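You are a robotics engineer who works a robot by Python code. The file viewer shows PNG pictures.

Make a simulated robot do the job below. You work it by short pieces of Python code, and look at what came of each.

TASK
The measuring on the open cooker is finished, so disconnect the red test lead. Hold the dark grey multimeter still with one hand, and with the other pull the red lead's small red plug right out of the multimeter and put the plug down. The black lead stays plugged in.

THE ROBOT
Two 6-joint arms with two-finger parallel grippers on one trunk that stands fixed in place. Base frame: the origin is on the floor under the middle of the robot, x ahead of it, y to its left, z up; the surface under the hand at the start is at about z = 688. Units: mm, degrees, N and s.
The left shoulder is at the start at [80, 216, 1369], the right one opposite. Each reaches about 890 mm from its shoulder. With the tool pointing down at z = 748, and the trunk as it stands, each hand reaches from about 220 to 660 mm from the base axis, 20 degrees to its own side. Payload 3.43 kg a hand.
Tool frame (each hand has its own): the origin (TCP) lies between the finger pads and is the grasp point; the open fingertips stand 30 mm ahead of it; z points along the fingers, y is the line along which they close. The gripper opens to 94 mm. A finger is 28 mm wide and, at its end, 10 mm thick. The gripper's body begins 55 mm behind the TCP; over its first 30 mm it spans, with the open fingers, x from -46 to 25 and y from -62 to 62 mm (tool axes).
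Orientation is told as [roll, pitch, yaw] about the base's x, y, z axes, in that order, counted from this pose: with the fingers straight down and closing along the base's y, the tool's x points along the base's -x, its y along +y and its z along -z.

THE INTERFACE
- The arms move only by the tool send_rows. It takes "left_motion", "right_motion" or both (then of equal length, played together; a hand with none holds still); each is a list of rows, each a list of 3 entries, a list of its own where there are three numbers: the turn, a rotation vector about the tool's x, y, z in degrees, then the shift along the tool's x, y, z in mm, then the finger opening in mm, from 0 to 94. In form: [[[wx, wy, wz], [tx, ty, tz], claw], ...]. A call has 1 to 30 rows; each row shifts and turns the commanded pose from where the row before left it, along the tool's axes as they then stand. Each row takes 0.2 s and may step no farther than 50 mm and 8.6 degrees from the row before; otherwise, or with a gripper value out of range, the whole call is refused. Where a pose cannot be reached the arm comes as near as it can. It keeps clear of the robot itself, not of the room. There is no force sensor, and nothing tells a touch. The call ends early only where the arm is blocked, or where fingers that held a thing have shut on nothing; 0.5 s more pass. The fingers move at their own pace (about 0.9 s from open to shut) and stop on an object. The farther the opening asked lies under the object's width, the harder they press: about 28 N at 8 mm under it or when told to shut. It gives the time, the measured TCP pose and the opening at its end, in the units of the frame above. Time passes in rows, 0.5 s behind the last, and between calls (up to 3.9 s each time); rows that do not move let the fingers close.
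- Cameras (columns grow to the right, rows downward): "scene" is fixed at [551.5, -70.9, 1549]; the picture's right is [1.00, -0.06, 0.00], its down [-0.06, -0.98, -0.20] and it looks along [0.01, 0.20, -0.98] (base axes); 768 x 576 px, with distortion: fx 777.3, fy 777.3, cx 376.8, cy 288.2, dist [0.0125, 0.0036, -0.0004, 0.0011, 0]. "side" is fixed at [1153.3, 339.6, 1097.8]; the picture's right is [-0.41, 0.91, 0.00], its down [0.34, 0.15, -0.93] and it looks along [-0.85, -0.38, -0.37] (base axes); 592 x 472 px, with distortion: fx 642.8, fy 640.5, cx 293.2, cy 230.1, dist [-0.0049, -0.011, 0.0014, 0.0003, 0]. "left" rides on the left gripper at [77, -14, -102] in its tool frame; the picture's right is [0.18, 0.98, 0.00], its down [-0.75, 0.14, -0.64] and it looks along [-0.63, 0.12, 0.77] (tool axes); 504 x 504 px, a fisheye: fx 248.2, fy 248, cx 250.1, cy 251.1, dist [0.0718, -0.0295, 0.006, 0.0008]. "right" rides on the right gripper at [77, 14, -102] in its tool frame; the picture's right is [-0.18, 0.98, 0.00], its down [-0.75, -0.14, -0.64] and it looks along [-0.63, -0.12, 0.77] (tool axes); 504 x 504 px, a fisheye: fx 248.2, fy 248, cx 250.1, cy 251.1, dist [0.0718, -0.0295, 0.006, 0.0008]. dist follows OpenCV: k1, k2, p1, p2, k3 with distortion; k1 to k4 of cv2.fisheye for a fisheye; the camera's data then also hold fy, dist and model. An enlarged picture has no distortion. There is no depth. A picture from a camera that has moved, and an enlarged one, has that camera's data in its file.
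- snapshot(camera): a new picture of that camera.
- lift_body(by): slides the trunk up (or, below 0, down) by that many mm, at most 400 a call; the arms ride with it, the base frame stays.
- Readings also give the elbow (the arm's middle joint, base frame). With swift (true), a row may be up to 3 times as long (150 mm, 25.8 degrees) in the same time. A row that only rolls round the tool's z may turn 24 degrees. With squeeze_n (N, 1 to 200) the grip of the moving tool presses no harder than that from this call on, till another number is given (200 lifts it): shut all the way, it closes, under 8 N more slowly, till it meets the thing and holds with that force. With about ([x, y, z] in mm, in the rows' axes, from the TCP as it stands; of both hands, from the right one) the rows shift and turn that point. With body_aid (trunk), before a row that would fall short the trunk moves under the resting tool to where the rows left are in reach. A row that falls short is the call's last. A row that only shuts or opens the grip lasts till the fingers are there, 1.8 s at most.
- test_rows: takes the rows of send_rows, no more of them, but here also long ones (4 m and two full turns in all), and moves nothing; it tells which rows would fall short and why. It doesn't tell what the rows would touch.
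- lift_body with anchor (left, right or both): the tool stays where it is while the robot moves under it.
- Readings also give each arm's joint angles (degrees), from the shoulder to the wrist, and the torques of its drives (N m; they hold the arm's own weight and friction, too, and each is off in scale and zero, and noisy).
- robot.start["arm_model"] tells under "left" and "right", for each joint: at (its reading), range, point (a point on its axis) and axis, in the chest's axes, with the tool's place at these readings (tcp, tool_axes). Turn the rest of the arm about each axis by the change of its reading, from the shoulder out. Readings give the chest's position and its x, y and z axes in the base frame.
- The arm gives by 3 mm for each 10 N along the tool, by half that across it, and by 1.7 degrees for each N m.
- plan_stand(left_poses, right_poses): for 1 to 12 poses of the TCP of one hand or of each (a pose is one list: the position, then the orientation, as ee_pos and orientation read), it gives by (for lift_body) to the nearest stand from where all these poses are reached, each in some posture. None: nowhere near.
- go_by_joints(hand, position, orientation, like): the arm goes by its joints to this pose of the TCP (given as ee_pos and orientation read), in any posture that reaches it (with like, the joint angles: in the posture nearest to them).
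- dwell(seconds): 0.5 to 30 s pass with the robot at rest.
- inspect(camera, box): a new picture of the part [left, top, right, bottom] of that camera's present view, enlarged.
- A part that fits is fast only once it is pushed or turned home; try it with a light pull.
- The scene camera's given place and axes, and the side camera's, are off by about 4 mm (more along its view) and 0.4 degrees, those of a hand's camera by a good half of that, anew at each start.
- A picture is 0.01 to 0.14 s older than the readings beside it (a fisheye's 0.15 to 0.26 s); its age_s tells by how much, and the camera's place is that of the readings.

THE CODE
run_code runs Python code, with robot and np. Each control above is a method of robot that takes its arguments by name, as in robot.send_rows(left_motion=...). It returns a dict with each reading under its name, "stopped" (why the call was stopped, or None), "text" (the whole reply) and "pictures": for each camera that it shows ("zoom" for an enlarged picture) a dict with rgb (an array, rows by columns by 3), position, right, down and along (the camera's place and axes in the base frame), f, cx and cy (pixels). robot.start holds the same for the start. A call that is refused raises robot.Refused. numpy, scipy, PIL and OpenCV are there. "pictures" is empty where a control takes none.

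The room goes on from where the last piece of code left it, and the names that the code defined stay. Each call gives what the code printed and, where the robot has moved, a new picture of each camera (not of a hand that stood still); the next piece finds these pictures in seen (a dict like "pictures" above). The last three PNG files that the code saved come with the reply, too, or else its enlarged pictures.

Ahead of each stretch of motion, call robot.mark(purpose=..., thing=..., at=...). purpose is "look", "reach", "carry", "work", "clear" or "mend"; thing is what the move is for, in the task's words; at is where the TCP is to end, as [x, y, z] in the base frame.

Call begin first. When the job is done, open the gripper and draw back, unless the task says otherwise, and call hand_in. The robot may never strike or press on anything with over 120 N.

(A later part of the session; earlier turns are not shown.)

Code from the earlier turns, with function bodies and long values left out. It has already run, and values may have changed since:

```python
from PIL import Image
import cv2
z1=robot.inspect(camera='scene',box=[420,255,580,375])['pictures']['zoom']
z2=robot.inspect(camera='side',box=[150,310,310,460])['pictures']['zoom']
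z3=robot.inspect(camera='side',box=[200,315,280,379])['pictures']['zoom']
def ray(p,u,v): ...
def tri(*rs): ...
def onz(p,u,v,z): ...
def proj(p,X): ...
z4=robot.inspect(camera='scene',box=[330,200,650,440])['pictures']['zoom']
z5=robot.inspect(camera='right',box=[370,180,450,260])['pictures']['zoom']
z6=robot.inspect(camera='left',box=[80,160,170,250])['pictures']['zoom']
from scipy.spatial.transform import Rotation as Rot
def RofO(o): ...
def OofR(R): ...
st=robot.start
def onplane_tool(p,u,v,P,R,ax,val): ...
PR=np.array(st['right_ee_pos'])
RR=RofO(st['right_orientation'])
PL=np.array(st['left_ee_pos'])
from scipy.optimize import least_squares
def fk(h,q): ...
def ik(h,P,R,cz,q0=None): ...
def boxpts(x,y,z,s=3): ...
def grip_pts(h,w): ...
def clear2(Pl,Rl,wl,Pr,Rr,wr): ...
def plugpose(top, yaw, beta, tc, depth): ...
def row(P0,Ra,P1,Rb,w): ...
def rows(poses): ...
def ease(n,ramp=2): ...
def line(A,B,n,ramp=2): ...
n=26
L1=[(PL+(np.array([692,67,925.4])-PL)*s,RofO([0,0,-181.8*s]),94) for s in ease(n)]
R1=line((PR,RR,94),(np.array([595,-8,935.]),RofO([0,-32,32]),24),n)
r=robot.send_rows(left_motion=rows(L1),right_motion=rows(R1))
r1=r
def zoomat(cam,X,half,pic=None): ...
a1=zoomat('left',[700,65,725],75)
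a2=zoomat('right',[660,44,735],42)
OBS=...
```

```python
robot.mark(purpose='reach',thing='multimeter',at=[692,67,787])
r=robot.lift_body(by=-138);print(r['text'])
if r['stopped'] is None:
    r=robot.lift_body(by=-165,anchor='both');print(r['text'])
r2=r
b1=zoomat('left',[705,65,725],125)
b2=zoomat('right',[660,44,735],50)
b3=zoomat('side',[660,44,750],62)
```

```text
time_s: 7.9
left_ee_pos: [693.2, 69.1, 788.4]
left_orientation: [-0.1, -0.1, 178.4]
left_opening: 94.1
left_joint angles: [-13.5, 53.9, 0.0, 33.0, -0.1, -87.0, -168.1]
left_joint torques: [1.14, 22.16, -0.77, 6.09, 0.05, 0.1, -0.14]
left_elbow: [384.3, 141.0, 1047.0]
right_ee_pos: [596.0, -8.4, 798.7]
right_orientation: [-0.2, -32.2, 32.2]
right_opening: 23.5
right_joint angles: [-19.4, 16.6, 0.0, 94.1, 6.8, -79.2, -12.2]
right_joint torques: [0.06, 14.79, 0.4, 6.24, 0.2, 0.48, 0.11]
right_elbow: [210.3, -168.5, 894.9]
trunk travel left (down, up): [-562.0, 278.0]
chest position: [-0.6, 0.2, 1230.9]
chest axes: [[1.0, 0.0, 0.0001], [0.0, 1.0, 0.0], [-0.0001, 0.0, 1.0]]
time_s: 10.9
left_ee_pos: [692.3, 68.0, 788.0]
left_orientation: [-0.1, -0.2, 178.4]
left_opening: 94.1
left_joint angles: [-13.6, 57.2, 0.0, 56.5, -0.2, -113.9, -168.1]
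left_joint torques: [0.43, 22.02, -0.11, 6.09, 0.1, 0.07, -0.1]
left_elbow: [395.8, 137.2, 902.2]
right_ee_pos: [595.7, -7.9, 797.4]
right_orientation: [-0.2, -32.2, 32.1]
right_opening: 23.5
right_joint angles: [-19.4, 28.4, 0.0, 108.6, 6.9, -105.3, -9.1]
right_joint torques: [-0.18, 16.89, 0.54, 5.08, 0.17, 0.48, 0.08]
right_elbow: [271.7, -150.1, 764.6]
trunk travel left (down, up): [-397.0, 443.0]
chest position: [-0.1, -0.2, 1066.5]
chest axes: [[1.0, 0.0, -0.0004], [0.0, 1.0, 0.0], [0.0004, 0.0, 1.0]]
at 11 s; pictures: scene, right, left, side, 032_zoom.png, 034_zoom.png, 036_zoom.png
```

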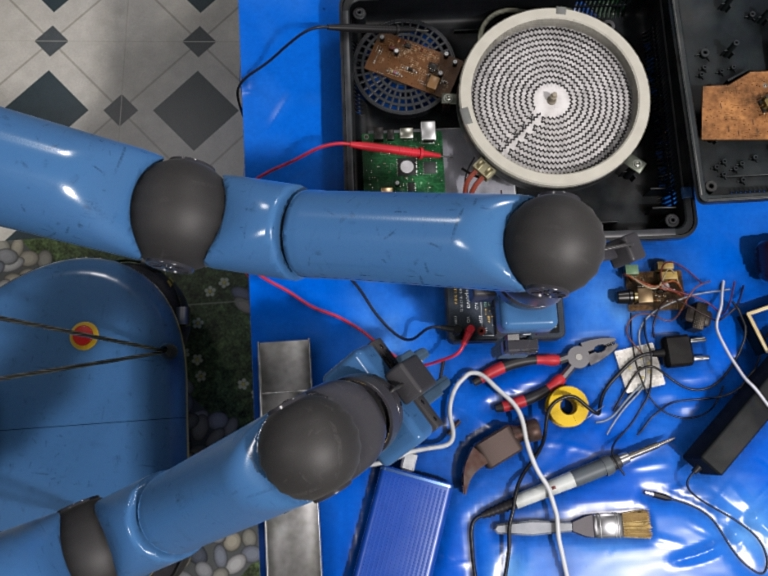

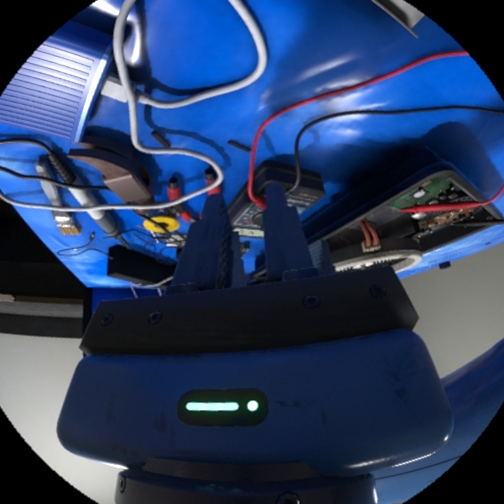

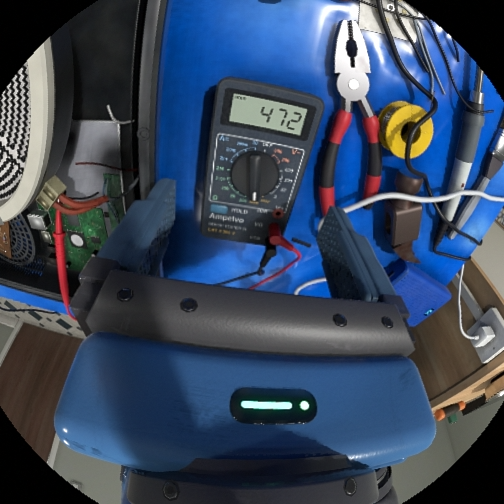

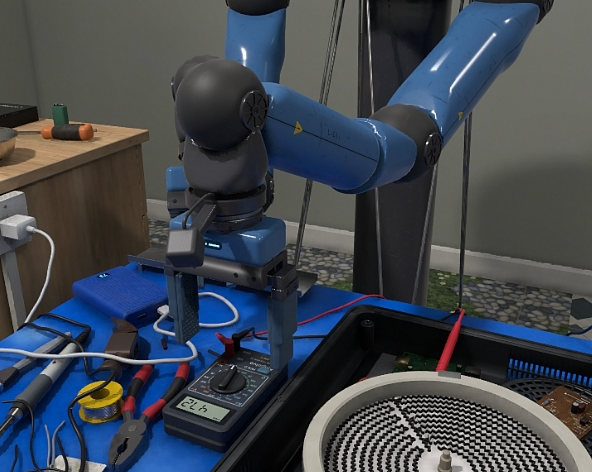

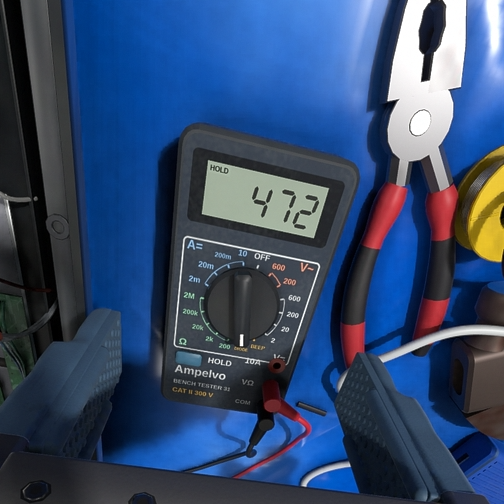

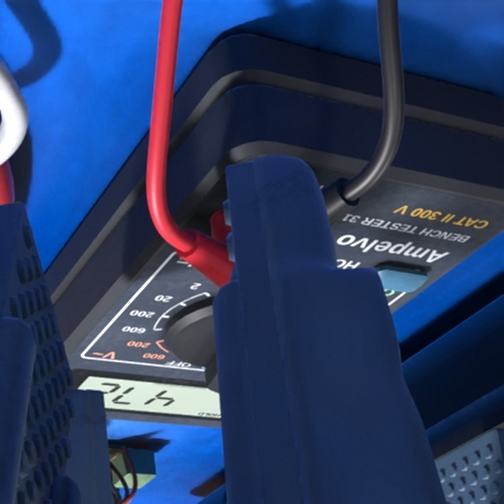

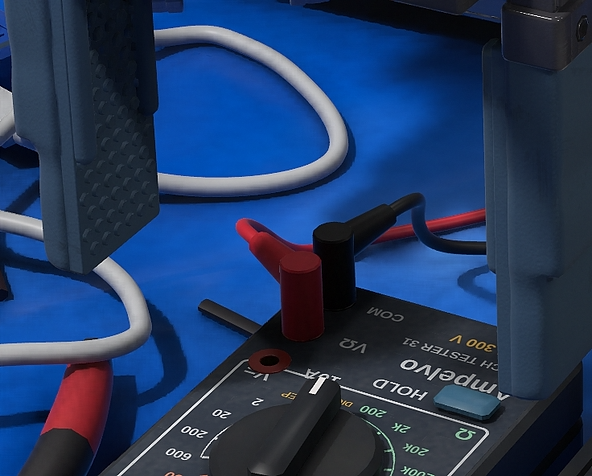

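```python
OBS['red']+=[(b1,272,405)];OBS['black']+=[(b1,266,425)];OBS['10A']+=[(b1,277,366)];OBS['mark']+=[(b1,241.5,340)];OBS['screw']+=[(b1,57,227)]
OBS['l1']=[(z1,643,141),(z2,263,355),(a1,215,127),(b1,207,159)]
OBS['l2']=[(z1,558,143),(z2,296,317),(a1,208,182),(b1,201,213)]
OBS['l3']=[(z1,574,350),(z2,161,273),(a1,322,208),(b1,315,239),(b2,89,377),(a2,142,484)]
OBS['l4']=[(z1,656,347),(z2,125,307),(a1,333,155),(b1,328,187)]
OBS['piv']=[(z4,596,376),(a1,424,90),(b1,420,122)]
OBS['hold']=[(z1,266,160),(z3,471,410),(z5,280,300),(a1,190,353),(a2,375,353),(b1,187,360)]
INFO={}
def reg(cam,k,*ps):
    for p in ps: INFO[id(p)]=(cam,k)
reg('scene',0,z1,z4);reg('side',0,z2,z3,b3);reg('right',0,z5);reg('left',0,z6);reg('left',1,a1);reg('right',1,a2);reg('left',2,b1);reg('right',2,b2)
def corr(p,m,s):
    B=np.array([p['right'],p['down'],p['along']]).T
    q={k:v for k,v in p.items()};q['position']=p['position']+B@m[:3]+s[:3]
    B=Rot.from_rotvec(s[3:],degrees=True).as_matrix()@B@Rot.from_rotvec(m[3:],degrees=True).as_matrix()
    q['right'],q['down'],q['along']=B.T;return q
def bundle(OBS,ANCH=[]):
    cams=['scene','side','left','right'];names=list(OBS)
    shots=sorted({INFO[id(o[0])] for v in OBS.values() for o in v if INFO[id(o[0])][0] in('left','right')})
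    X0=np.array([tri(*[ray(*o) for o in OBS[k]])[0] for k in names])
    sm=np.array([[3,3,5,.4,.4,.4]]*2+[[2,2,2.5,.25,.25,.25]]*2);ss=np.array([.6,.6,.6,.1,.1,.1])
    def un(x): return x[:24].reshape(4,6),x[24:24+6*len(shots)].reshape(-1,6),x[24+6*len(shots):].reshape(-1,3)
    def cp(p,M,S):
        i=INFO[id(p)];return corr(p,M[cams.index(i[0])],S[shots.index(i)] if i in shots else np.zeros(6))
    def f(x):
        M,S,X=un(x);res=[(M/sm).ravel(),(S/ss).ravel()];C={}
        for k,Xk in zip(names,X):
            for p,u,v in OBS[k]:
                if id(p) not in C:C[id(p)]=cp(p,M,S)
                res.append((proj(C[id(p)],Xk)[0]-[u,v])/1.2)
        for p,u,v,Xw,s in ANCH:
            res.append((proj(corr(p,M[cams.index(INFO[id(p)][0])],np.zeros(6)),Xw)[0]-[u,v])/s)
        return np.concatenate(res)
    s=least_squares(f,np.r_[np.zeros(24+6*len(shots)),X0.ravel()]);M,S,X=un(s.x)
    sd=un(np.sqrt(np.diag(np.linalg.inv(s.jac.T@s.jac))))
    print('rms',np.sqrt(np.mean(s.fun**2)),'sd',sd[2][0])
    return dict(zip(names,X)),dict(zip(cams,M)),(lambda p:cp(p,M,S))
PT,MC,cp=bundle(OBS)
for k in PT: print(k,PT[k])
print(MC)
zf=np.mean([PT[k][2] for k in('l1','l2','l3','l4')]);print(zf)
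for uv in [(150,109),(660,95),(677,115),(696,380),(675,401),(160,415),(122,150)]:
    print(uv,onz(cp(z1),*uv,zf-2))
for uv in [(178,150),(162,380),(359,185),(305,365)]: print(uv,onz(cp(b1),*uv,zf-2))
print('pliers',[onz(cp(b1),*uv,699) for uv in [(385,185),(362,245),(345,300),(341,340)]])
print('bottom corner',tri(ray(cp(b2),235,36),ray(cp(a2),240,104)))
c1=robot.inspect(camera='right',box=[185,160,305,280])['pictures']['zoom'];reg('right',2,c1)
def overlay(p,segs,name,scale=1):
    im=cv2.resize(np.ascontiguousarray(p['rgb']),None,fx=scale,fy=scale,interpolation=cv2.INTER_CUBIC)
    im=(255*(im/255.)**0.6).astype(np.uint8)
    for pts,col in segs:
        cv2.polylines(im,[np.round(((proj(p,pts)+.5)*scale-.5)*16).astype(np.int32)],False,col,1,cv2.LINE_AA,4)
    Image.fromarray(im).save(name)
def pads(P,R,w,col=(0,255,0)):
    out=[]
    for s in(1,-1):
        for y in (w/2,w/2+10):
            out.append((np.array([[14,s*y,3],[14,s*y,30],[-14,s*y,30],[-14,s*y,3]])@R.T+P,col))
        out.append((np.array([[14,s*w/2,30],[14,s*(w/2+10),30]])@R.T+P,col))
    return out
def pose(r,h): return np.array(r[h+'_ee_pos']),RofO(r[h+'_orientation']),r[h+'_opening']
overlay(corr(c1,MC['right'],np.zeros(6)),pads(*pose(r2,'right')),'o1.png',1.5)
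overlay(cp(b3),pads(*pose(r2,'left')),'o2.png',1.5)
overlay(cp(b1),pads(*pose(r2,'left'))+pads(np.array([729,65.5,737.]),RofO([0,0,178.3]),84,(255,255,0)),'o3.png',1.5)
```

```text
rms 0.5565425634736405 sd [0.7 0.7 1.6]
red [661.2  44.2 739.2]
black [647.7  44.7 739.2]
10A [675.   43.7 722.4]
mark [691.9  65.5 732.5]
screw [732.  138.5 745.8]
l1 [757.9  89.2 723.3]
l2 [739.4  89.8 722.9]
l3 [737.9  42.4 723.2]
l4 [756.   42.1 723. ]
piv [780.3  10.4 706.6]
hold [672.6  89.9 724.1]
{'scene': array([-0.1, -0.8, -1.8,  0. ,  0.3,  0.2]), 'side': array([ 1.9,  0.3,  1. , -0.5, -0.1,  0.1]), 'left': array([ 0.1, -0.5, -1. ,  0.1, -0.2,  0. ]), 'right': array([ 0.3, -0. , -0.2,  0.2,  0. ,  0.1])}
723.089566051058
(150, 109) [647.6 104.2 721.1]
(660, 95) [763.9  99.9 721.1]
(677, 115) [767.3  95.  721.1]
(696, 380) [764.7  34.2 721.1]
(675, 401) [759.5  29.8 721.1]
(160, 415) [643.9  34.1 721.1]
(122, 150) [640.5  95.1 721.1]
(178, 150) [758.6 100.2 721.1]
(162, 380) [655.5 103.4 721.1]
(359, 185) [758.5  30.2 721.1]
(305, 365) [677.   28.7 721.1]
pliers [array([758.5,  12.3, 699. ]), array([733.6,  13.1, 699. ]), array([706.4,  11.9, 699. ]), array([683.7,   6.1, 699. ])]
bottom corner (array([638.5,  36.1, 700.2]), [0.12002804145637465, 0.12002804145637723])
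at 11 s; pictures: o1.png, o2.png, o3.png
```

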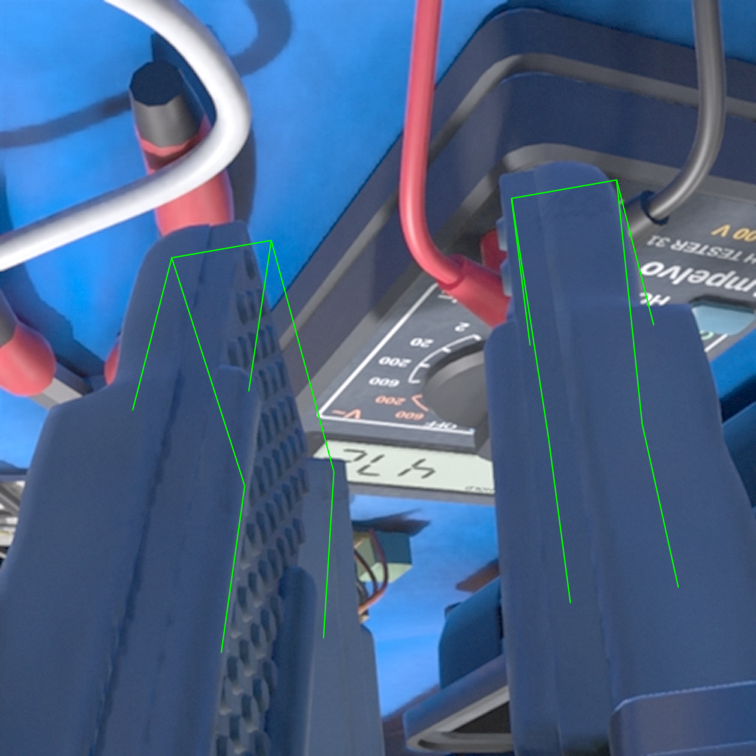

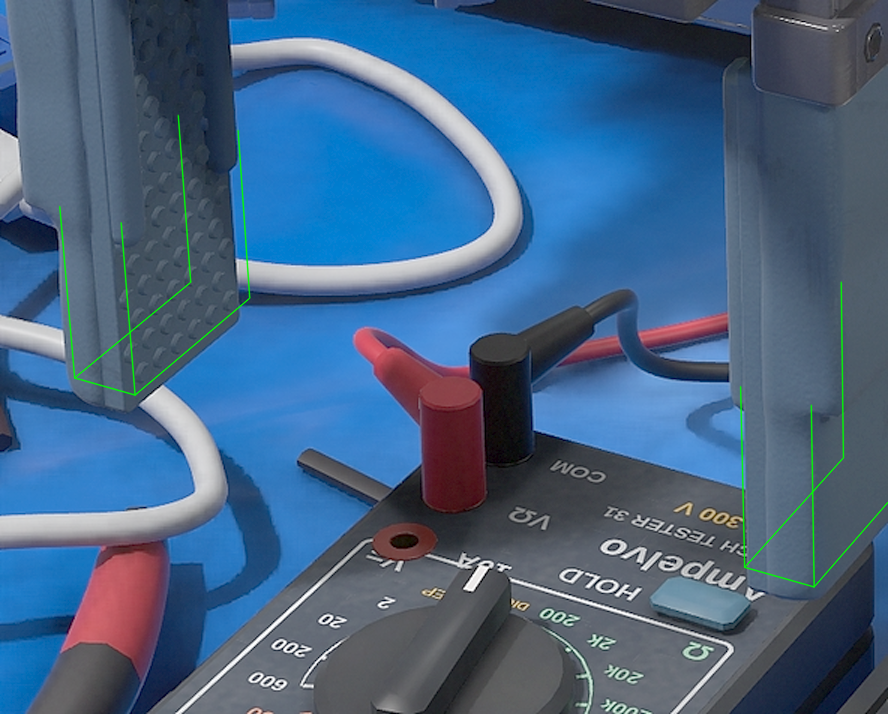

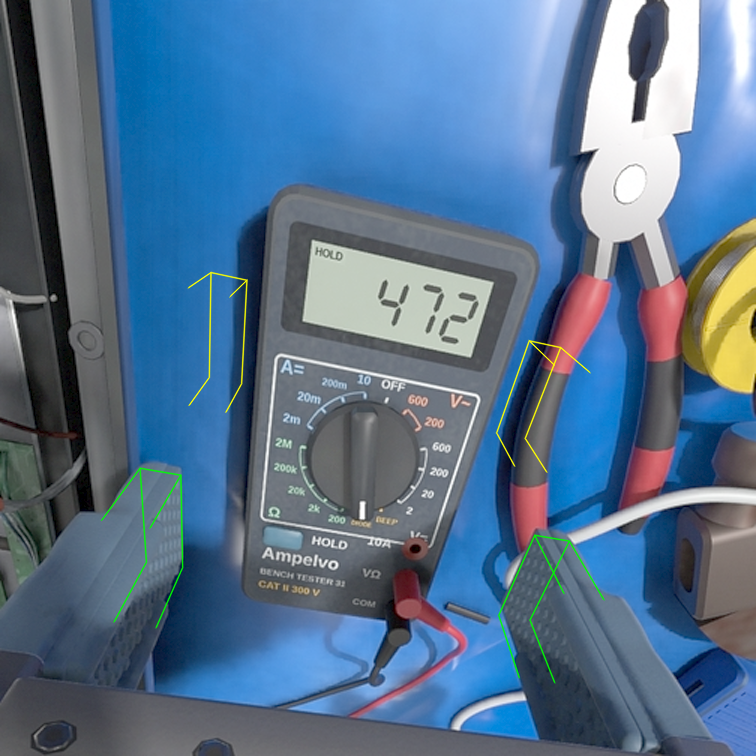

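```python
def tp(r,h,v):
    P,R,_=pose(r,h);return P+R@np.array(v,float)
s=1.5
def anch(Lz): return [(c1,500/s,175/s,tp(r2,'right',[14,12.35,Lz]),3),(c1,247/s,221/s,tp(r2,'right',[14,-12.35,Lz]),3),
(b3,125/s,412/s,tp(r2,'left',[14,47.5,Lz]),3),(b3,240/s,320/s,tp(r2,'left',[-14,47.5,Lz]),3),(b3,747/s,588/s,tp(r2,'left',[14,-47.5,Lz]),3),
(b1,181/s,466/s,tp(r2,'left',[14,-47.5,Lz]),2),(b1,535/s,528/s,tp(r2,'left',[14,47.5,Lz]),2)]
for Lz in (32,30):
    PT,MC,cp=bundle(OBS,anch(Lz))
    print(Lz,{k:PT[k] for k in ('red','black','10A','l1','l3','piv')});print(MC)
zf=np.mean([PT[k][2] for k in('l1','l2','l3','l4')]);print(zf)
for uv in [(150,109),(660,95),(677,115),(696,380),(675,401),(160,415),(122,150)]:
    print(uv,onz(cp(z1),*uv,zf-2))
for uv in [(178,150),(162,380),(359,185),(305,365)]: print(uv,onz(cp(b1),*uv,zf-2))
print('pliers',[onz(cp(b1),*uv,705) for uv in [(385,185),(362,245),(345,300),(341,340)]],[onz(cp(z4),*uv,705) for uv in [(420,388),(500,370),(530,367)]])
print('handle band',tri(ray(cp(z4),497,384),ray(cp(b1),372,247),ray(cp(a1),385,224)))
print('stick',tri(ray(cp(z4),266,428),ray(cp(z2),228,129),ray(cp(z6),103,104),ray(cp(b1),325,412)))
print('sleeve',tri(ray(cp(z1),211,430),ray(cp(z3),146,165),ray(cp(a2),206,253),ray(cp(a1),312,426)))
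top=PT['red']
```

```text
rms 0.5653436175624112 sd [0.5 0.3 0.5]
32 {'red': array([660.9,  44.8, 740.4]), 'black': array([647.4,  45.3, 740.5]), '10A': array([674.6,  44.3, 723.7]), 'l1': array([757.3,  89.6, 724.5]), 'l3': array([737.3,  43. , 724.5]), 'piv': array([779.5,  11.1, 708. ])}
{'scene': array([ 0.1, -1.1,  0.1,  0. ,  0.3,  0.3]), 'side': array([ 2.1,  0.5,  3.1, -0.4, -0.1,  0.1]), 'left': array([-0.1,  0.4, -0.8,  0.2, -0.2,  0. ]), 'right': array([ 2. ,  1. ,  0.2,  0.2, -0. ,  0.1])}
rms 0.572768668388518 sd [0.5 0.3 0.5]
30 {'red': array([660.7,  44.7, 742.2]), 'black': array([647.3,  45.2, 742.2]), '10A': array([674.4,  44.2, 725.5]), 'l1': array([757. ,  89.4, 726.2]), 'l3': array([737.1,  42.9, 726.2]), 'piv': array([779.3,  11. , 709.8])}
{'scene': array([-0. , -1.1, -0.8,  0. ,  0.3,  0.3]), 'side': array([ 2.2, -0.4,  3.1, -0.3, -0.1,  0.1]), 'left': array([-0.1,  1.4, -2. ,  0.1, -0.2,  0. ]), 'right': array([ 1.9,  1.9, -0.3,  0.2,  0. ,  0.1])}
726.1151435508202
(150, 109) [647.2 104.4 724.1]
(660, 95) [763.  100.1 724.1]
(677, 115) [766.3  95.2 724.1]
(696, 380) [763.7  34.7 724.1]
(675, 401) [758.5  30.3 724.1]
(160, 415) [643.5  34.7 724.1]
(122, 150) [640.1  95.3 724.1]
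(178, 150) [757.7 100.4 724.1]
(162, 380) [655.1 103.6 724.1]
(359, 185) [757.5  30.7 724.1]
(305, 365) [676.4  29.2 724.1]
pliers [array([757.7,  14. , 705. ]), array([733.3,  14.8, 705. ]), array([706.6,  13.6, 705. ]), array([684.4,   7.9, 705. ])] [array([699.7,  11.4, 705. ]), array([736.8,  17.2, 705. ]), array([750.6,  17.6, 705. ])]
handle band (array([733.8,  11.2, 707.8]), [0.6719319504791592, 0.3403028591445288, 0.948357332907421])
stick (array([628.7,  -1.8, 699.6]), [0.2583891514819725, 0.3911571495429258, 0.5478022371121314, 0.6253911221086226])
sleeve (array([652.1,  28.9, 739.1]), [0.6132462355296966, 0.475546681386285, 0.7145959875709496, 0.7887762914685978])
at 11 s; pictures: none, as the robot has not moved
```

```python
cL=(np.array([692.2,67.6,787.7]),RofO([0,-.1,178.3]),94)
cR=(np.array([595.4,-8.0,797.4]),RofO([-.1,-32.1,32.05]),24)
gL=(np.array([729,66,738.]),RofO([0,0,178.1]),83)
beta=32;yaw=32;depth=11.5
Pg,Rg=plugpose(top,yaw,beta,-5.2+depth*np.tan(np.radians(beta)),depth);print(Pg)
pre=(Pg-22*Rg[:,2],Rg,24)
n=9
L2=line(cL,gL,n);R2=line(cR,pre,n)
Lt=L2+[(gL[0],gL[1],72)]*5
Rt=R2+[(Pg,Rg,24),(Pg,Rg,9),(Pg+[0,0,20],Rg,9),(Pg+[0,0,30],Rg,9),(Pg+[0,0,38],Rg,9)]
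print(robot.test_rows(left_motion=rows(Lt),right_motion=rows(Rt))['text'])
for a,b in zip(Lt,Rt): print(clear2(*a,*b))
```

```text
[659.   43.6 763.6]
every row is in reach
[(50.9, 'finger', 'tip'), (54.1, 'tip', 'tip')]
[(49.1, 'finger', 'tip'), (52.3, 'tip', 'tip')]
[(45.7, 'finger', 'tip'), (48.7, 'tip', 'tip')]
[(41.3, 'finger', 'tip'), (44.1, 'tip', 'tip')]
[(37.7, 'finger', 'tip'), (40.7, 'tip', 'tip')]
[(35.3, 'finger', 'tip'), (39.1, 'tip', 'tip')]
[(33.0, 'finger', 'tip'), (35.9, 'body', 'finger')]
[(30.8, 'finger', 'tip'), (31.0, 'body', 'finger')]
[(26.7, 'box', 'finger'), (27.6, 'box', 'tip')]
[(24.0, 'box', 'finger'), (24.9, 'box', 'tip')]
[(16.5, 'box', 'box'), (20.8, 'finger', 'tip')]
[(16.5, 'box', 'box'), (23.3, 'box', 'finger')]
[(12.7, 'box', 'finger'), (13.9, 'box', 'tip')]
[(8.4, 'box', 'tip'), (9.4, 'box', 'finger')]
[(4.1, 'box', 'tip'), (9.3, 'box', 'finger')]
at 11 s; pictures: scene, side
```

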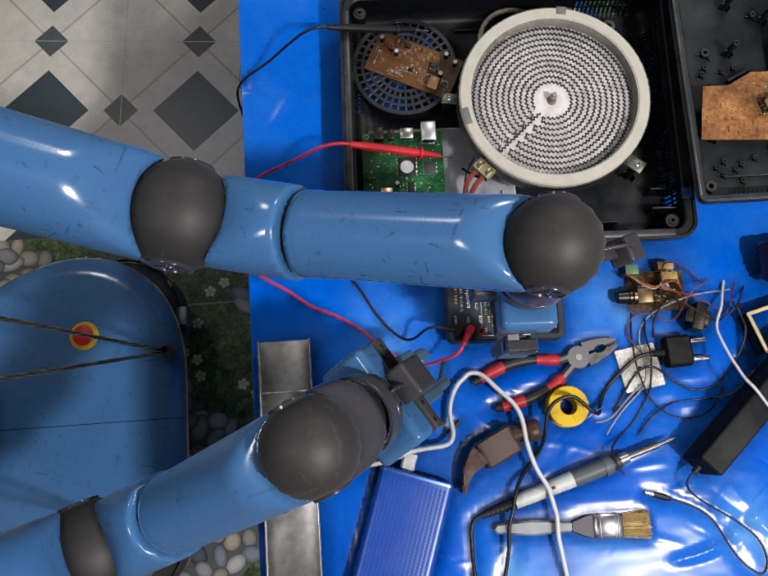

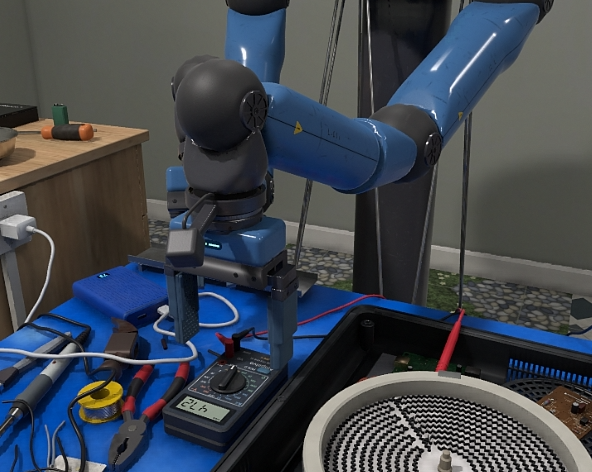

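```python
robot.mark(purpose='reach',thing='multimeter',at=gL[0].tolist())
r=robot.send_rows(left_motion=rows(L2),right_motion=rows(R2));print(r['text']);r3=r
cL=gL;cR=pre;print(pre[0])
d1=robot.inspect(camera='right',box=[200,125,300,225])['pictures']['zoom'];reg('right',3,d1)
d2=robot.inspect(camera='side',box=[160,300,320,428])['pictures']['zoom'];reg('side',0,d2)
d3=robot.inspect(camera='left',box=[130,90,370,330])['pictures']['zoom'];reg('left',3,d3)
```

```text
time_s: 13.2
left_ee_pos: [729.1, 67.7, 738.7]
left_orientation: [-0.2, 0.1, 177.9]
left_opening: 83.1
left_joint angles: [-12.9, 65.5, 0.0, 30.4, -0.2, -95.8, -169.3]
left_joint torques: [0.22, 23.01, -0.49, 6.83, 0.03, 0.02, -0.06]
left_elbow: [415.9, 137.9, 948.5]
right_ee_pos: [650.1, 38.6, 781.9]
right_orientation: [-0.2, -32.2, 32.2]
right_opening: 23.5
right_joint angles: [-22.3, 35.6, 0.0, 91.8, 5.2, -95.6, -8.0]
right_joint torques: [-0.07, 19.21, 0.68, 5.95, 0.14, 0.41, 0.09]
right_elbow: [303.3, -126.3, 792.1]
left joints allow a turn about the tool's z of: [0.0, -340.0]
right joints allow a turn about the tool's z of: [70.0, -160.0]
trunk travel left (down, up): [-397.0, 443.0]
chest position: [-0.2, -0.2, 1066.5]
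chest axes: [[1.0, 0.0, -0.0003], [0.0, 1.0, 0.0], [0.0003, 0.0, 1.0]]
[649.1  37.4 782.2]
at 13 s; pictures: scene, right, left, side, 042_zoom.png, 043_zoom.png, 044_zoom.png
```

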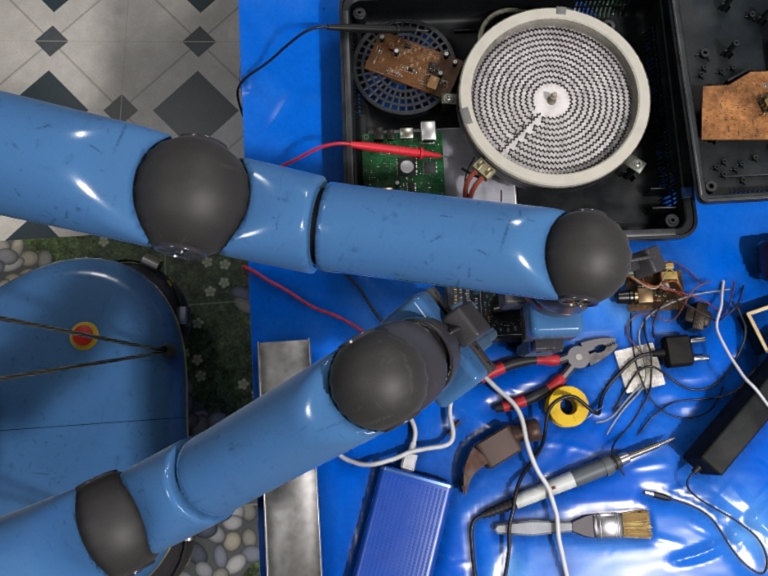

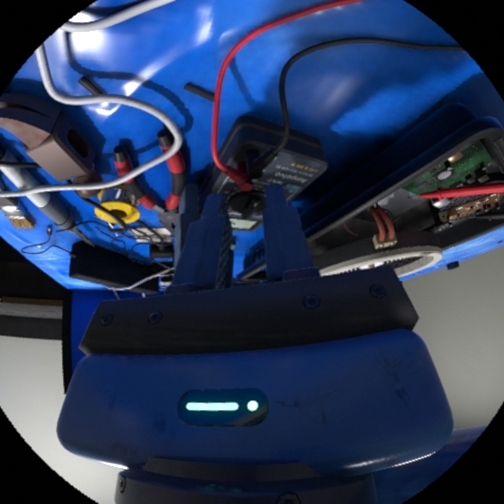

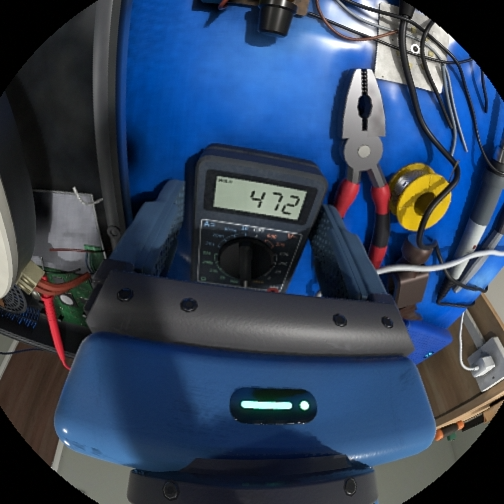

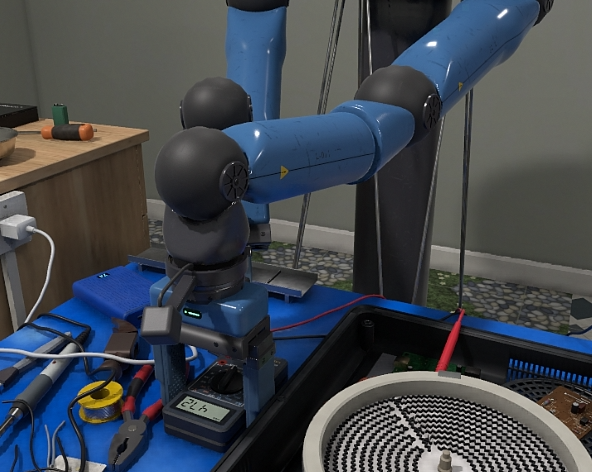

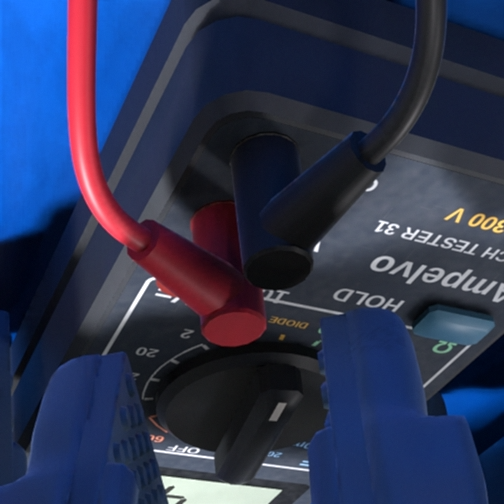

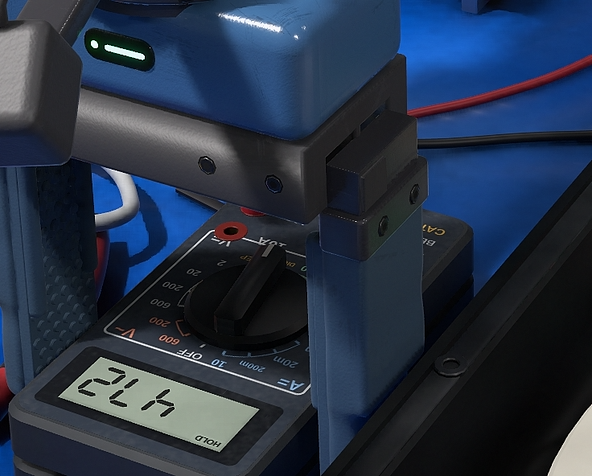

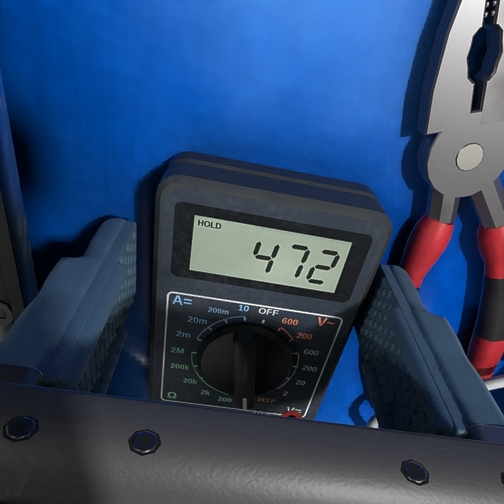

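```python
q=corr(d3,MC['left'],np.zeros(6))
c=np.array([onz(q,*uv,zf) for uv in [(194,214),(189,270),(336,293),(352,241)]]);print(c,c.mean(0),np.mean([PT[k] for k in('l1','l2','l3','l4')],0))
P,R,_=pose(r3,'left');off=(R.T@(c.mean(0)-P))[1];print('off',off)
off=float(np.clip(off,-2,2))
A=(cL[0]+cL[1][:,1]*off,cL[1],76);B=(A[0],A[1],0);C=(A[0]+[0,0,-2],A[1],0)
robot.mark(purpose='work',thing='multimeter',at=C[0].tolist())
r=robot.send_rows(left_motion=rows([cL,A,B,C]));print(r['text']);r4=r;cL=C
e1=robot.inspect(camera='right',box=[200,125,300,225])['pictures']['zoom'];reg('right',4,e1)
e2=robot.inspect(camera='side',box=[160,300,320,428])['pictures']['zoom'];reg('side',0,e2)
```

```text
[[755.4  89.7 726.1]
 [737.   90.2 726.1]
 [735.6  42.4 726.1]
 [754.   42.6 726.1]] [745.5  66.2 726.1] [746.9  66.2 726.1]
off 0.9347559552944741
time_s: 14.8
left_ee_pos: [729.7, 66.6, 739.3]
left_orientation: [-0.2, 0.0, 177.8]
left_opening: 69.3
left_joint angles: [-13.0, 66.4, 0.0, 28.3, -0.2, -94.7, -169.2]
left_joint torques: [0.86, 21.5, -0.6, 5.81, 0.0, 0.22, -0.2]
left_elbow: [417.2, 139.9, 952.8]
right_ee_pos: [649.9, 38.7, 781.8]
right_orientation: [-0.2, -32.2, 32.2]
right_opening: 23.5
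right_joint angles: [-22.3, 35.6, 0.0, 91.7, 5.2, -95.5, -8.0]
right_joint torques: [0.18, 19.82, 0.56, 5.86, 0.17, 0.41, 0.06]
right_elbow: [303.3, -126.3, 792.1]
left joints allow a turn about the tool's z of: [0.0, -340.0]
trunk travel left (down, up): [-397.0, 443.0]
chest position: [-1.1, 1.0, 1066.2]
chest axes: [[1.0, 0.0, 0.0003], [0.0, 1.0, 0.0], [-0.0003, 0.0, 1.0]]
at 15 s; pictures: scene, left, side, 047_zoom.png, 048_zoom.png
```

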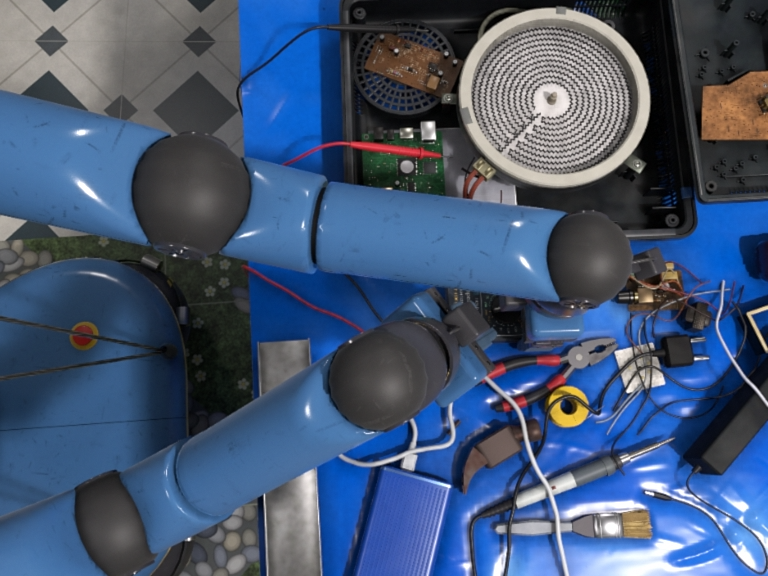

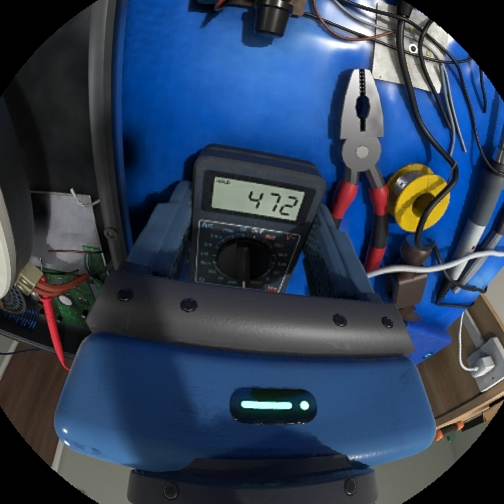

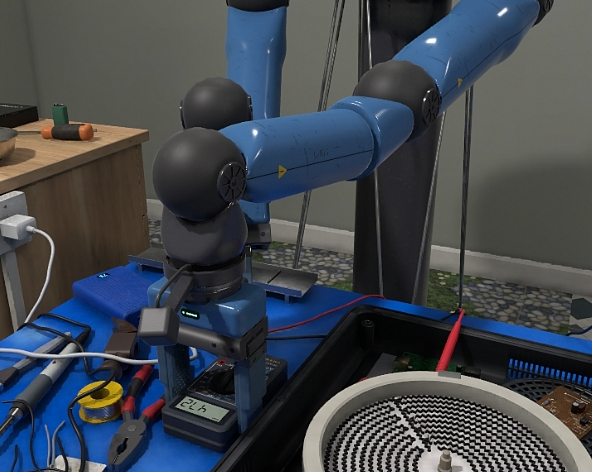

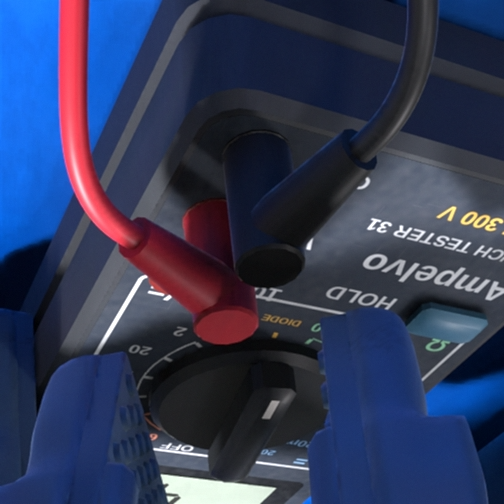

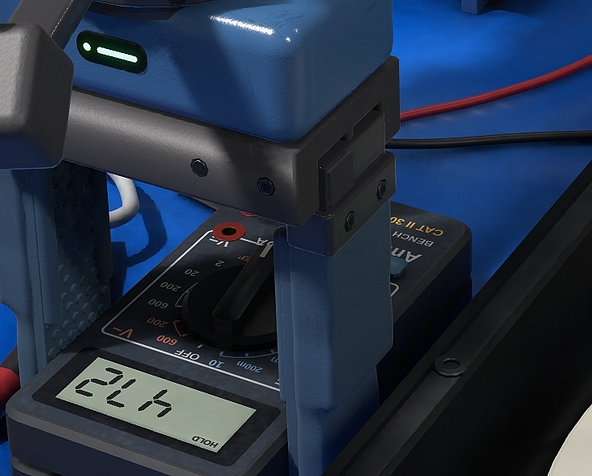

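```python
q=corr(e1,MC['right'],np.zeros(6))
print('finger corners',proj(q,[tp(r4,'right',[14,12.35,30]),tp(r4,'right',[14,-12.35,30])]))
red=onz(q,225.5,325,top[2]);blk=onz(q,270,265,top[2]);print(red,blk,np.linalg.norm(red-blk))
print('mark',onz(q,271,410,PT['mark'][2]),PT['mark'],'hold',onz(q,447,324,PT['hold'][2]),PT['hold'])
qd=corr(d1,MC['right'],np.zeros(6))
print('before',onz(qd,233.5,327,top[2]),onz(qd,278,267,top[2]),top)
print('10A now/before',onz(cp(e2),229,231,PT['10A'][2]),onz(cp(d2),231.5,231,PT['10A'][2]))
P,R,_=pose(r4,'right')
Pg,Rg=plugpose(red,yaw,beta,-5.2+depth*np.tan(np.radians(beta)),depth)
print('step in tool',R.T@(Pg-P),Pg)
def circ(c,r=4.6): a=np.linspace(0,2*np.pi,30);return c+r*np.c_[np.cos(a),np.sin(a),0*a]
overlay(q,pads(P,R,24.7)+pads(Pg,Rg,9,(255,255,0))+[(circ(c-[0,0,h]),(0,255,255)) for c in(red,blk) for h in(0,16.3)],'o1.png',1.5)
```

```text
finger corners [[311.2 311.7]
 [121.1 345.3]]
[661.7  46.2 742.2] [647.8  46.7 742.2] 13.88015598282159
mark [692.5  67.6 735.6] [691.3  65.8 735.6] hold [672.6  91.9 727.2] [672.   90.2 727.2]
before [662.1  47.5 742.2] [648.2  48.  742.2] [660.7  44.7 742.2]
10A now/before [674.7  43.8 725.5] [674.4  44.4 725.5]
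step in tool [-0.4  0.1 21.8] [659.9  45.1 763.6]
at 15 s; pictures: o1.png
```

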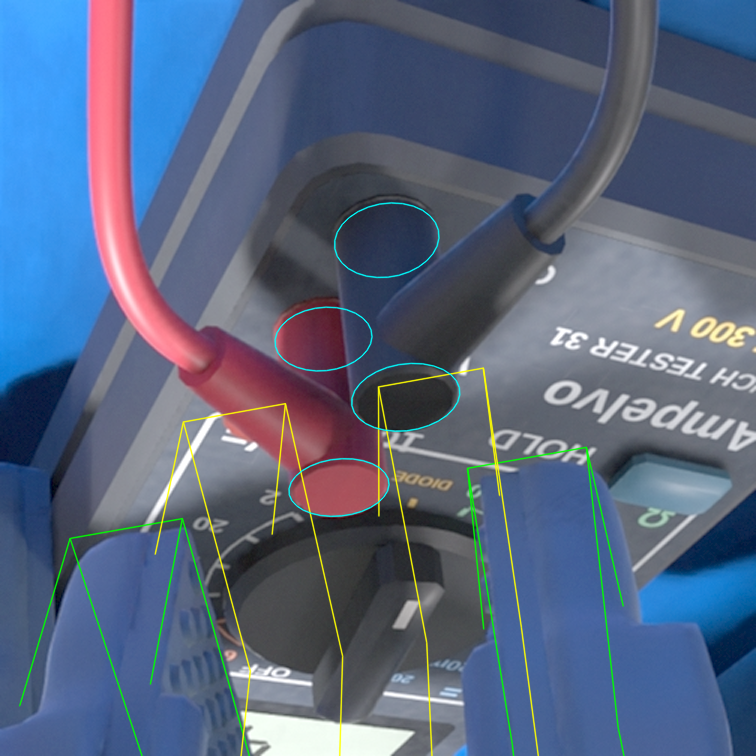

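```python
for p,rr in [(z5,st),(a2,r1),(c1,r2),(d1,r3),(e1,r4)]:
    P,R,_=pose(rr,'right');print(R.T@(p['position']-P),np.round(R.T@p['along'],4).tolist())
P,R,_=pose(r4,'right')
def fitfingers(p,P,R,w,uvp,uvm):
    q=corr(p,MC['right'],np.zeros(6))
    X=np.array([[14,w/2,30],[14,-w/2,30]])@R.T+P
    s=least_squares(lambda x:(proj(corr(q,np.r_[x,0,0,0,0],np.zeros(6)),X)-[uvp,uvm]).ravel(),[0,0])
    return corr(q,np.r_[s.x,0,0,0,0],np.zeros(6))
q=fitfingers(e1,P,R,24.7,(323,317),(126,352))
red=onz(q,225.5,325,top[2]);blk=onz(q,270,265,top[2]);print(red,blk)
Pg,Rg=plugpose(red,yaw,beta,-5.2+depth*np.tan(np.radians(beta)),depth)
step=R.T@(Pg-P);print('step in tool',step,Pg)
```

```text
[  76.3   13.7 -100.4] [-0.6324, -0.1182, 0.7656]
[  76.3   14.8 -102.7] [-0.6307, -0.1153, 0.7673]
[  76.8   13.  -101.4] [-0.6304, -0.1152, 0.7677]
[  76.4   14.2 -102.5] [-0.631, -0.1157, 0.7672]
[  76.5   14.2 -102.5] [-0.6315, -0.1159, 0.7667]
[660.7  44.7 742.2] [647.   45.2 742.2]
step in tool [ 1.  -0.6 20.9] [659.   43.6 763.6]
at 15 s; pictures: none, as the robot has not moved
```

```python
G=(cR[0]+cR[1]@step,cR[1],24)
robot.mark(purpose='reach',thing='red plug',at=Pg.tolist())
r=robot.send_rows(right_motion=rows(line(cR,G,4,1)));print(r['text']);r5=r;cR=G
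f1=robot.inspect(camera='right',box=[200,150,300,250])['pictures']['zoom']
f2=robot.inspect(camera='side',box=[190,335,270,399])['pictures']['zoom'];reg('side',0,f2)
```

```text
time_s: 16.1
left_ee_pos: [729.8, 66.5, 739.3]
left_orientation: [-0.2, 0.1, 177.8]
left_opening: 69.3
left_joint angles: [-13.0, 66.4, 0.0, 28.3, -0.2, -94.7, -169.2]
left_joint torques: [0.32, 21.82, -0.22, 5.61, 0.06, 0.24, -0.16]
left_elbow: [417.2, 139.9, 952.8]
right_ee_pos: [658.4, 42.9, 764.0]
right_orientation: [-0.2, -32.2, 32.2]
right_opening: 23.5
right_joint angles: [-22.4, 35.5, 0.0, 88.2, 5.1, -91.8, -8.2]
right_joint torques: [-0.02, 19.37, 0.25, 6.58, 0.18, 0.47, 0.14]
right_elbow: [302.2, -125.2, 792.8]
right joints allow a turn about the tool's z of: [90.0, -160.0]
trunk travel left (down, up): [-397.0, 443.0]
chest position: [-1.0, 1.0, 1066.2]
chest axes: [[1.0, 0.0, 0.0002], [0.0, 1.0, 0.0], [-0.0002, 0.0, 1.0]]
at 16 s; pictures: scene, right, side, 051_zoom.png, 052_zoom.png
```

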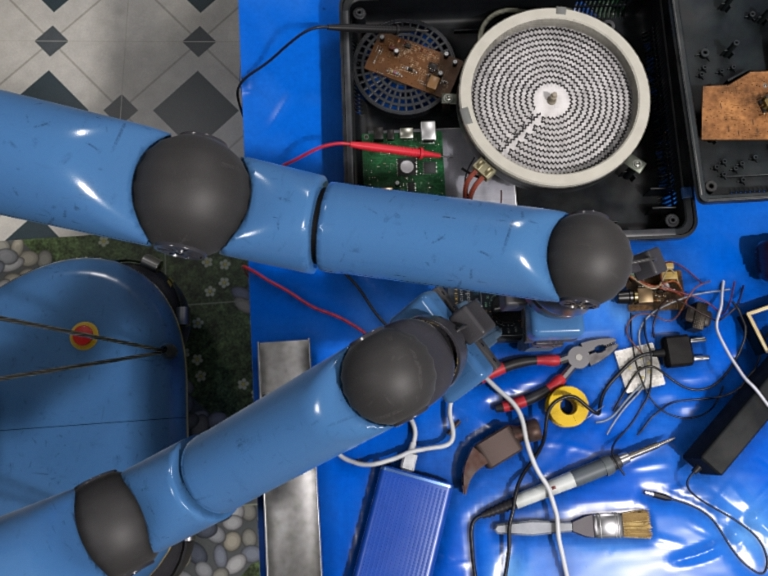

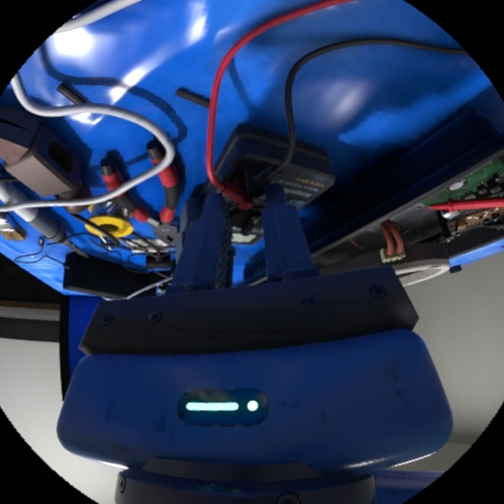

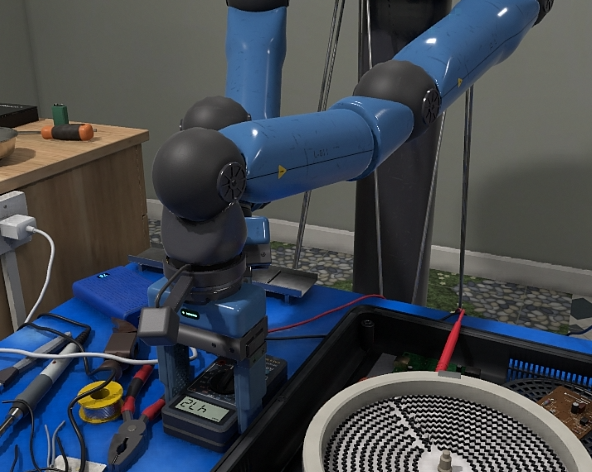

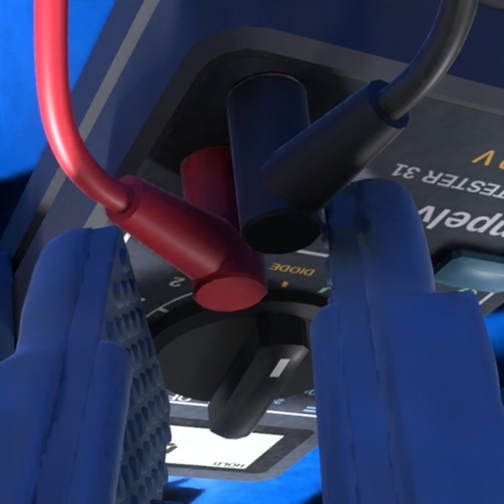

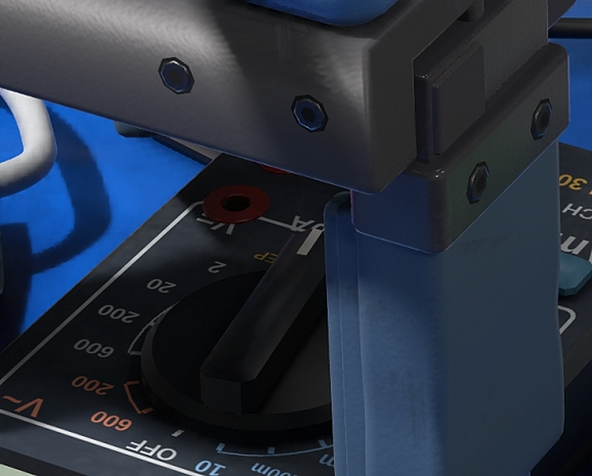

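```python
P,R,_=pose(r5,'right')
q=fitfingers(f1,P,R,24.7,(327,188),(123,226))
red=onz(q,229,291,top[2]);blk=onz(q,282,230,top[2]);print(red,blk,np.linalg.norm(red-blk))
print('red in tool',R.T@(red-P),'black rim min tool x',((circ(blk)-P)@R)[:,0].min())
print('mark',onz(q,280,368,PT['mark'][2]))
overlay(q,pads(P,R,24.7)+pads(P,R,9,(255,255,0))+[(circ(c-[0,0,h]),(0,255,255)) for c in(red,blk) for h in(0,16.3)],'o1.png',1.5)
overlay(cp(f2),pads(P,R,24.7),'o2.png',1.3)
```

```text
[662.7  44.9 742.2] [648.9  45.5 742.2] 13.85728353965026
red in tool [ 7.6 -0.5 21. ] black rim min tool x 13.344989737553657
mark [693.7  66.4 735.6]
at 16 s; pictures: o1.png, o2.png
```

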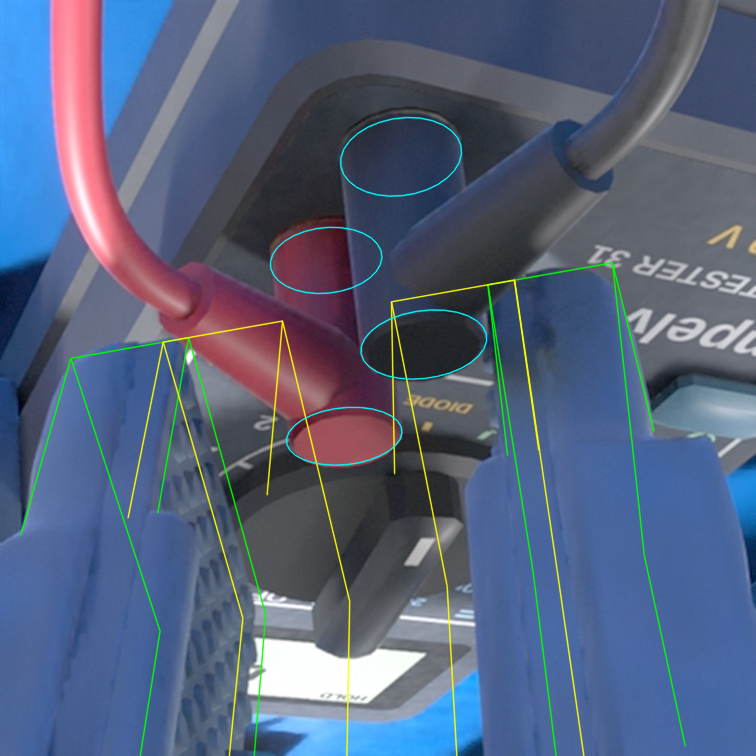

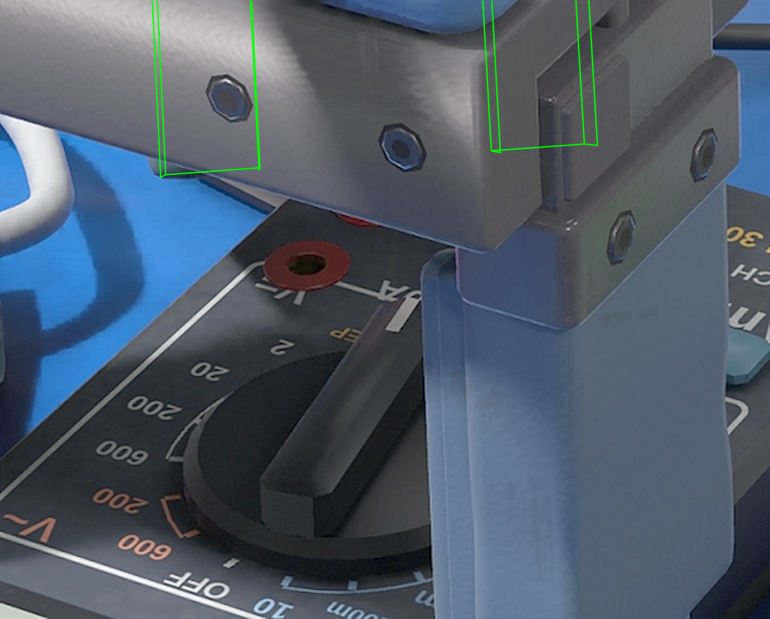

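```python
f3=robot.inspect(camera='right',box=[205,135,345,275])['pictures']['zoom']
q3=dict(f3);
for k in('position','right','down','along'): q3[k]=q[k]
print(f3['position'],f1['position'])
def rect(p,z,s=7,x0=630,x1=770,y0=25,y1=110):
    xs=np.arange(x0,x1,1/s);ys=np.arange(y1,y0,-1/s);X,Y=np.meshgrid(xs,ys)
    uv=proj(p,np.c_[X.ravel(),Y.ravel(),np.full(X.size,z)]).reshape(*X.shape,2).astype(np.float32)
    return cv2.remap(np.ascontiguousarray(p['rgb']),uv[...,0],uv[...,1],cv2.INTER_CUBIC)
zface=725.3
A_=rect(cp(z1),zface);B_=rect(q3,zface)
Image.fromarray((255*(np.vstack([A_,B_])/255.)**.7).astype(np.uint8)).save('o1.png')
ga=cv2.GaussianBlur(cv2.cvtColor(A_,cv2.COLOR_RGB2GRAY),(0,0),1.5);gb=cv2.GaussianBlur(cv2.cvtColor(B_,cv2.COLOR_RGB2GRAY),(0,0),1.5)
```

```text
[549.8  -8.8 809.6] [549.8  -8.8 809.6]
at 16 s; pictures: o1.png
```

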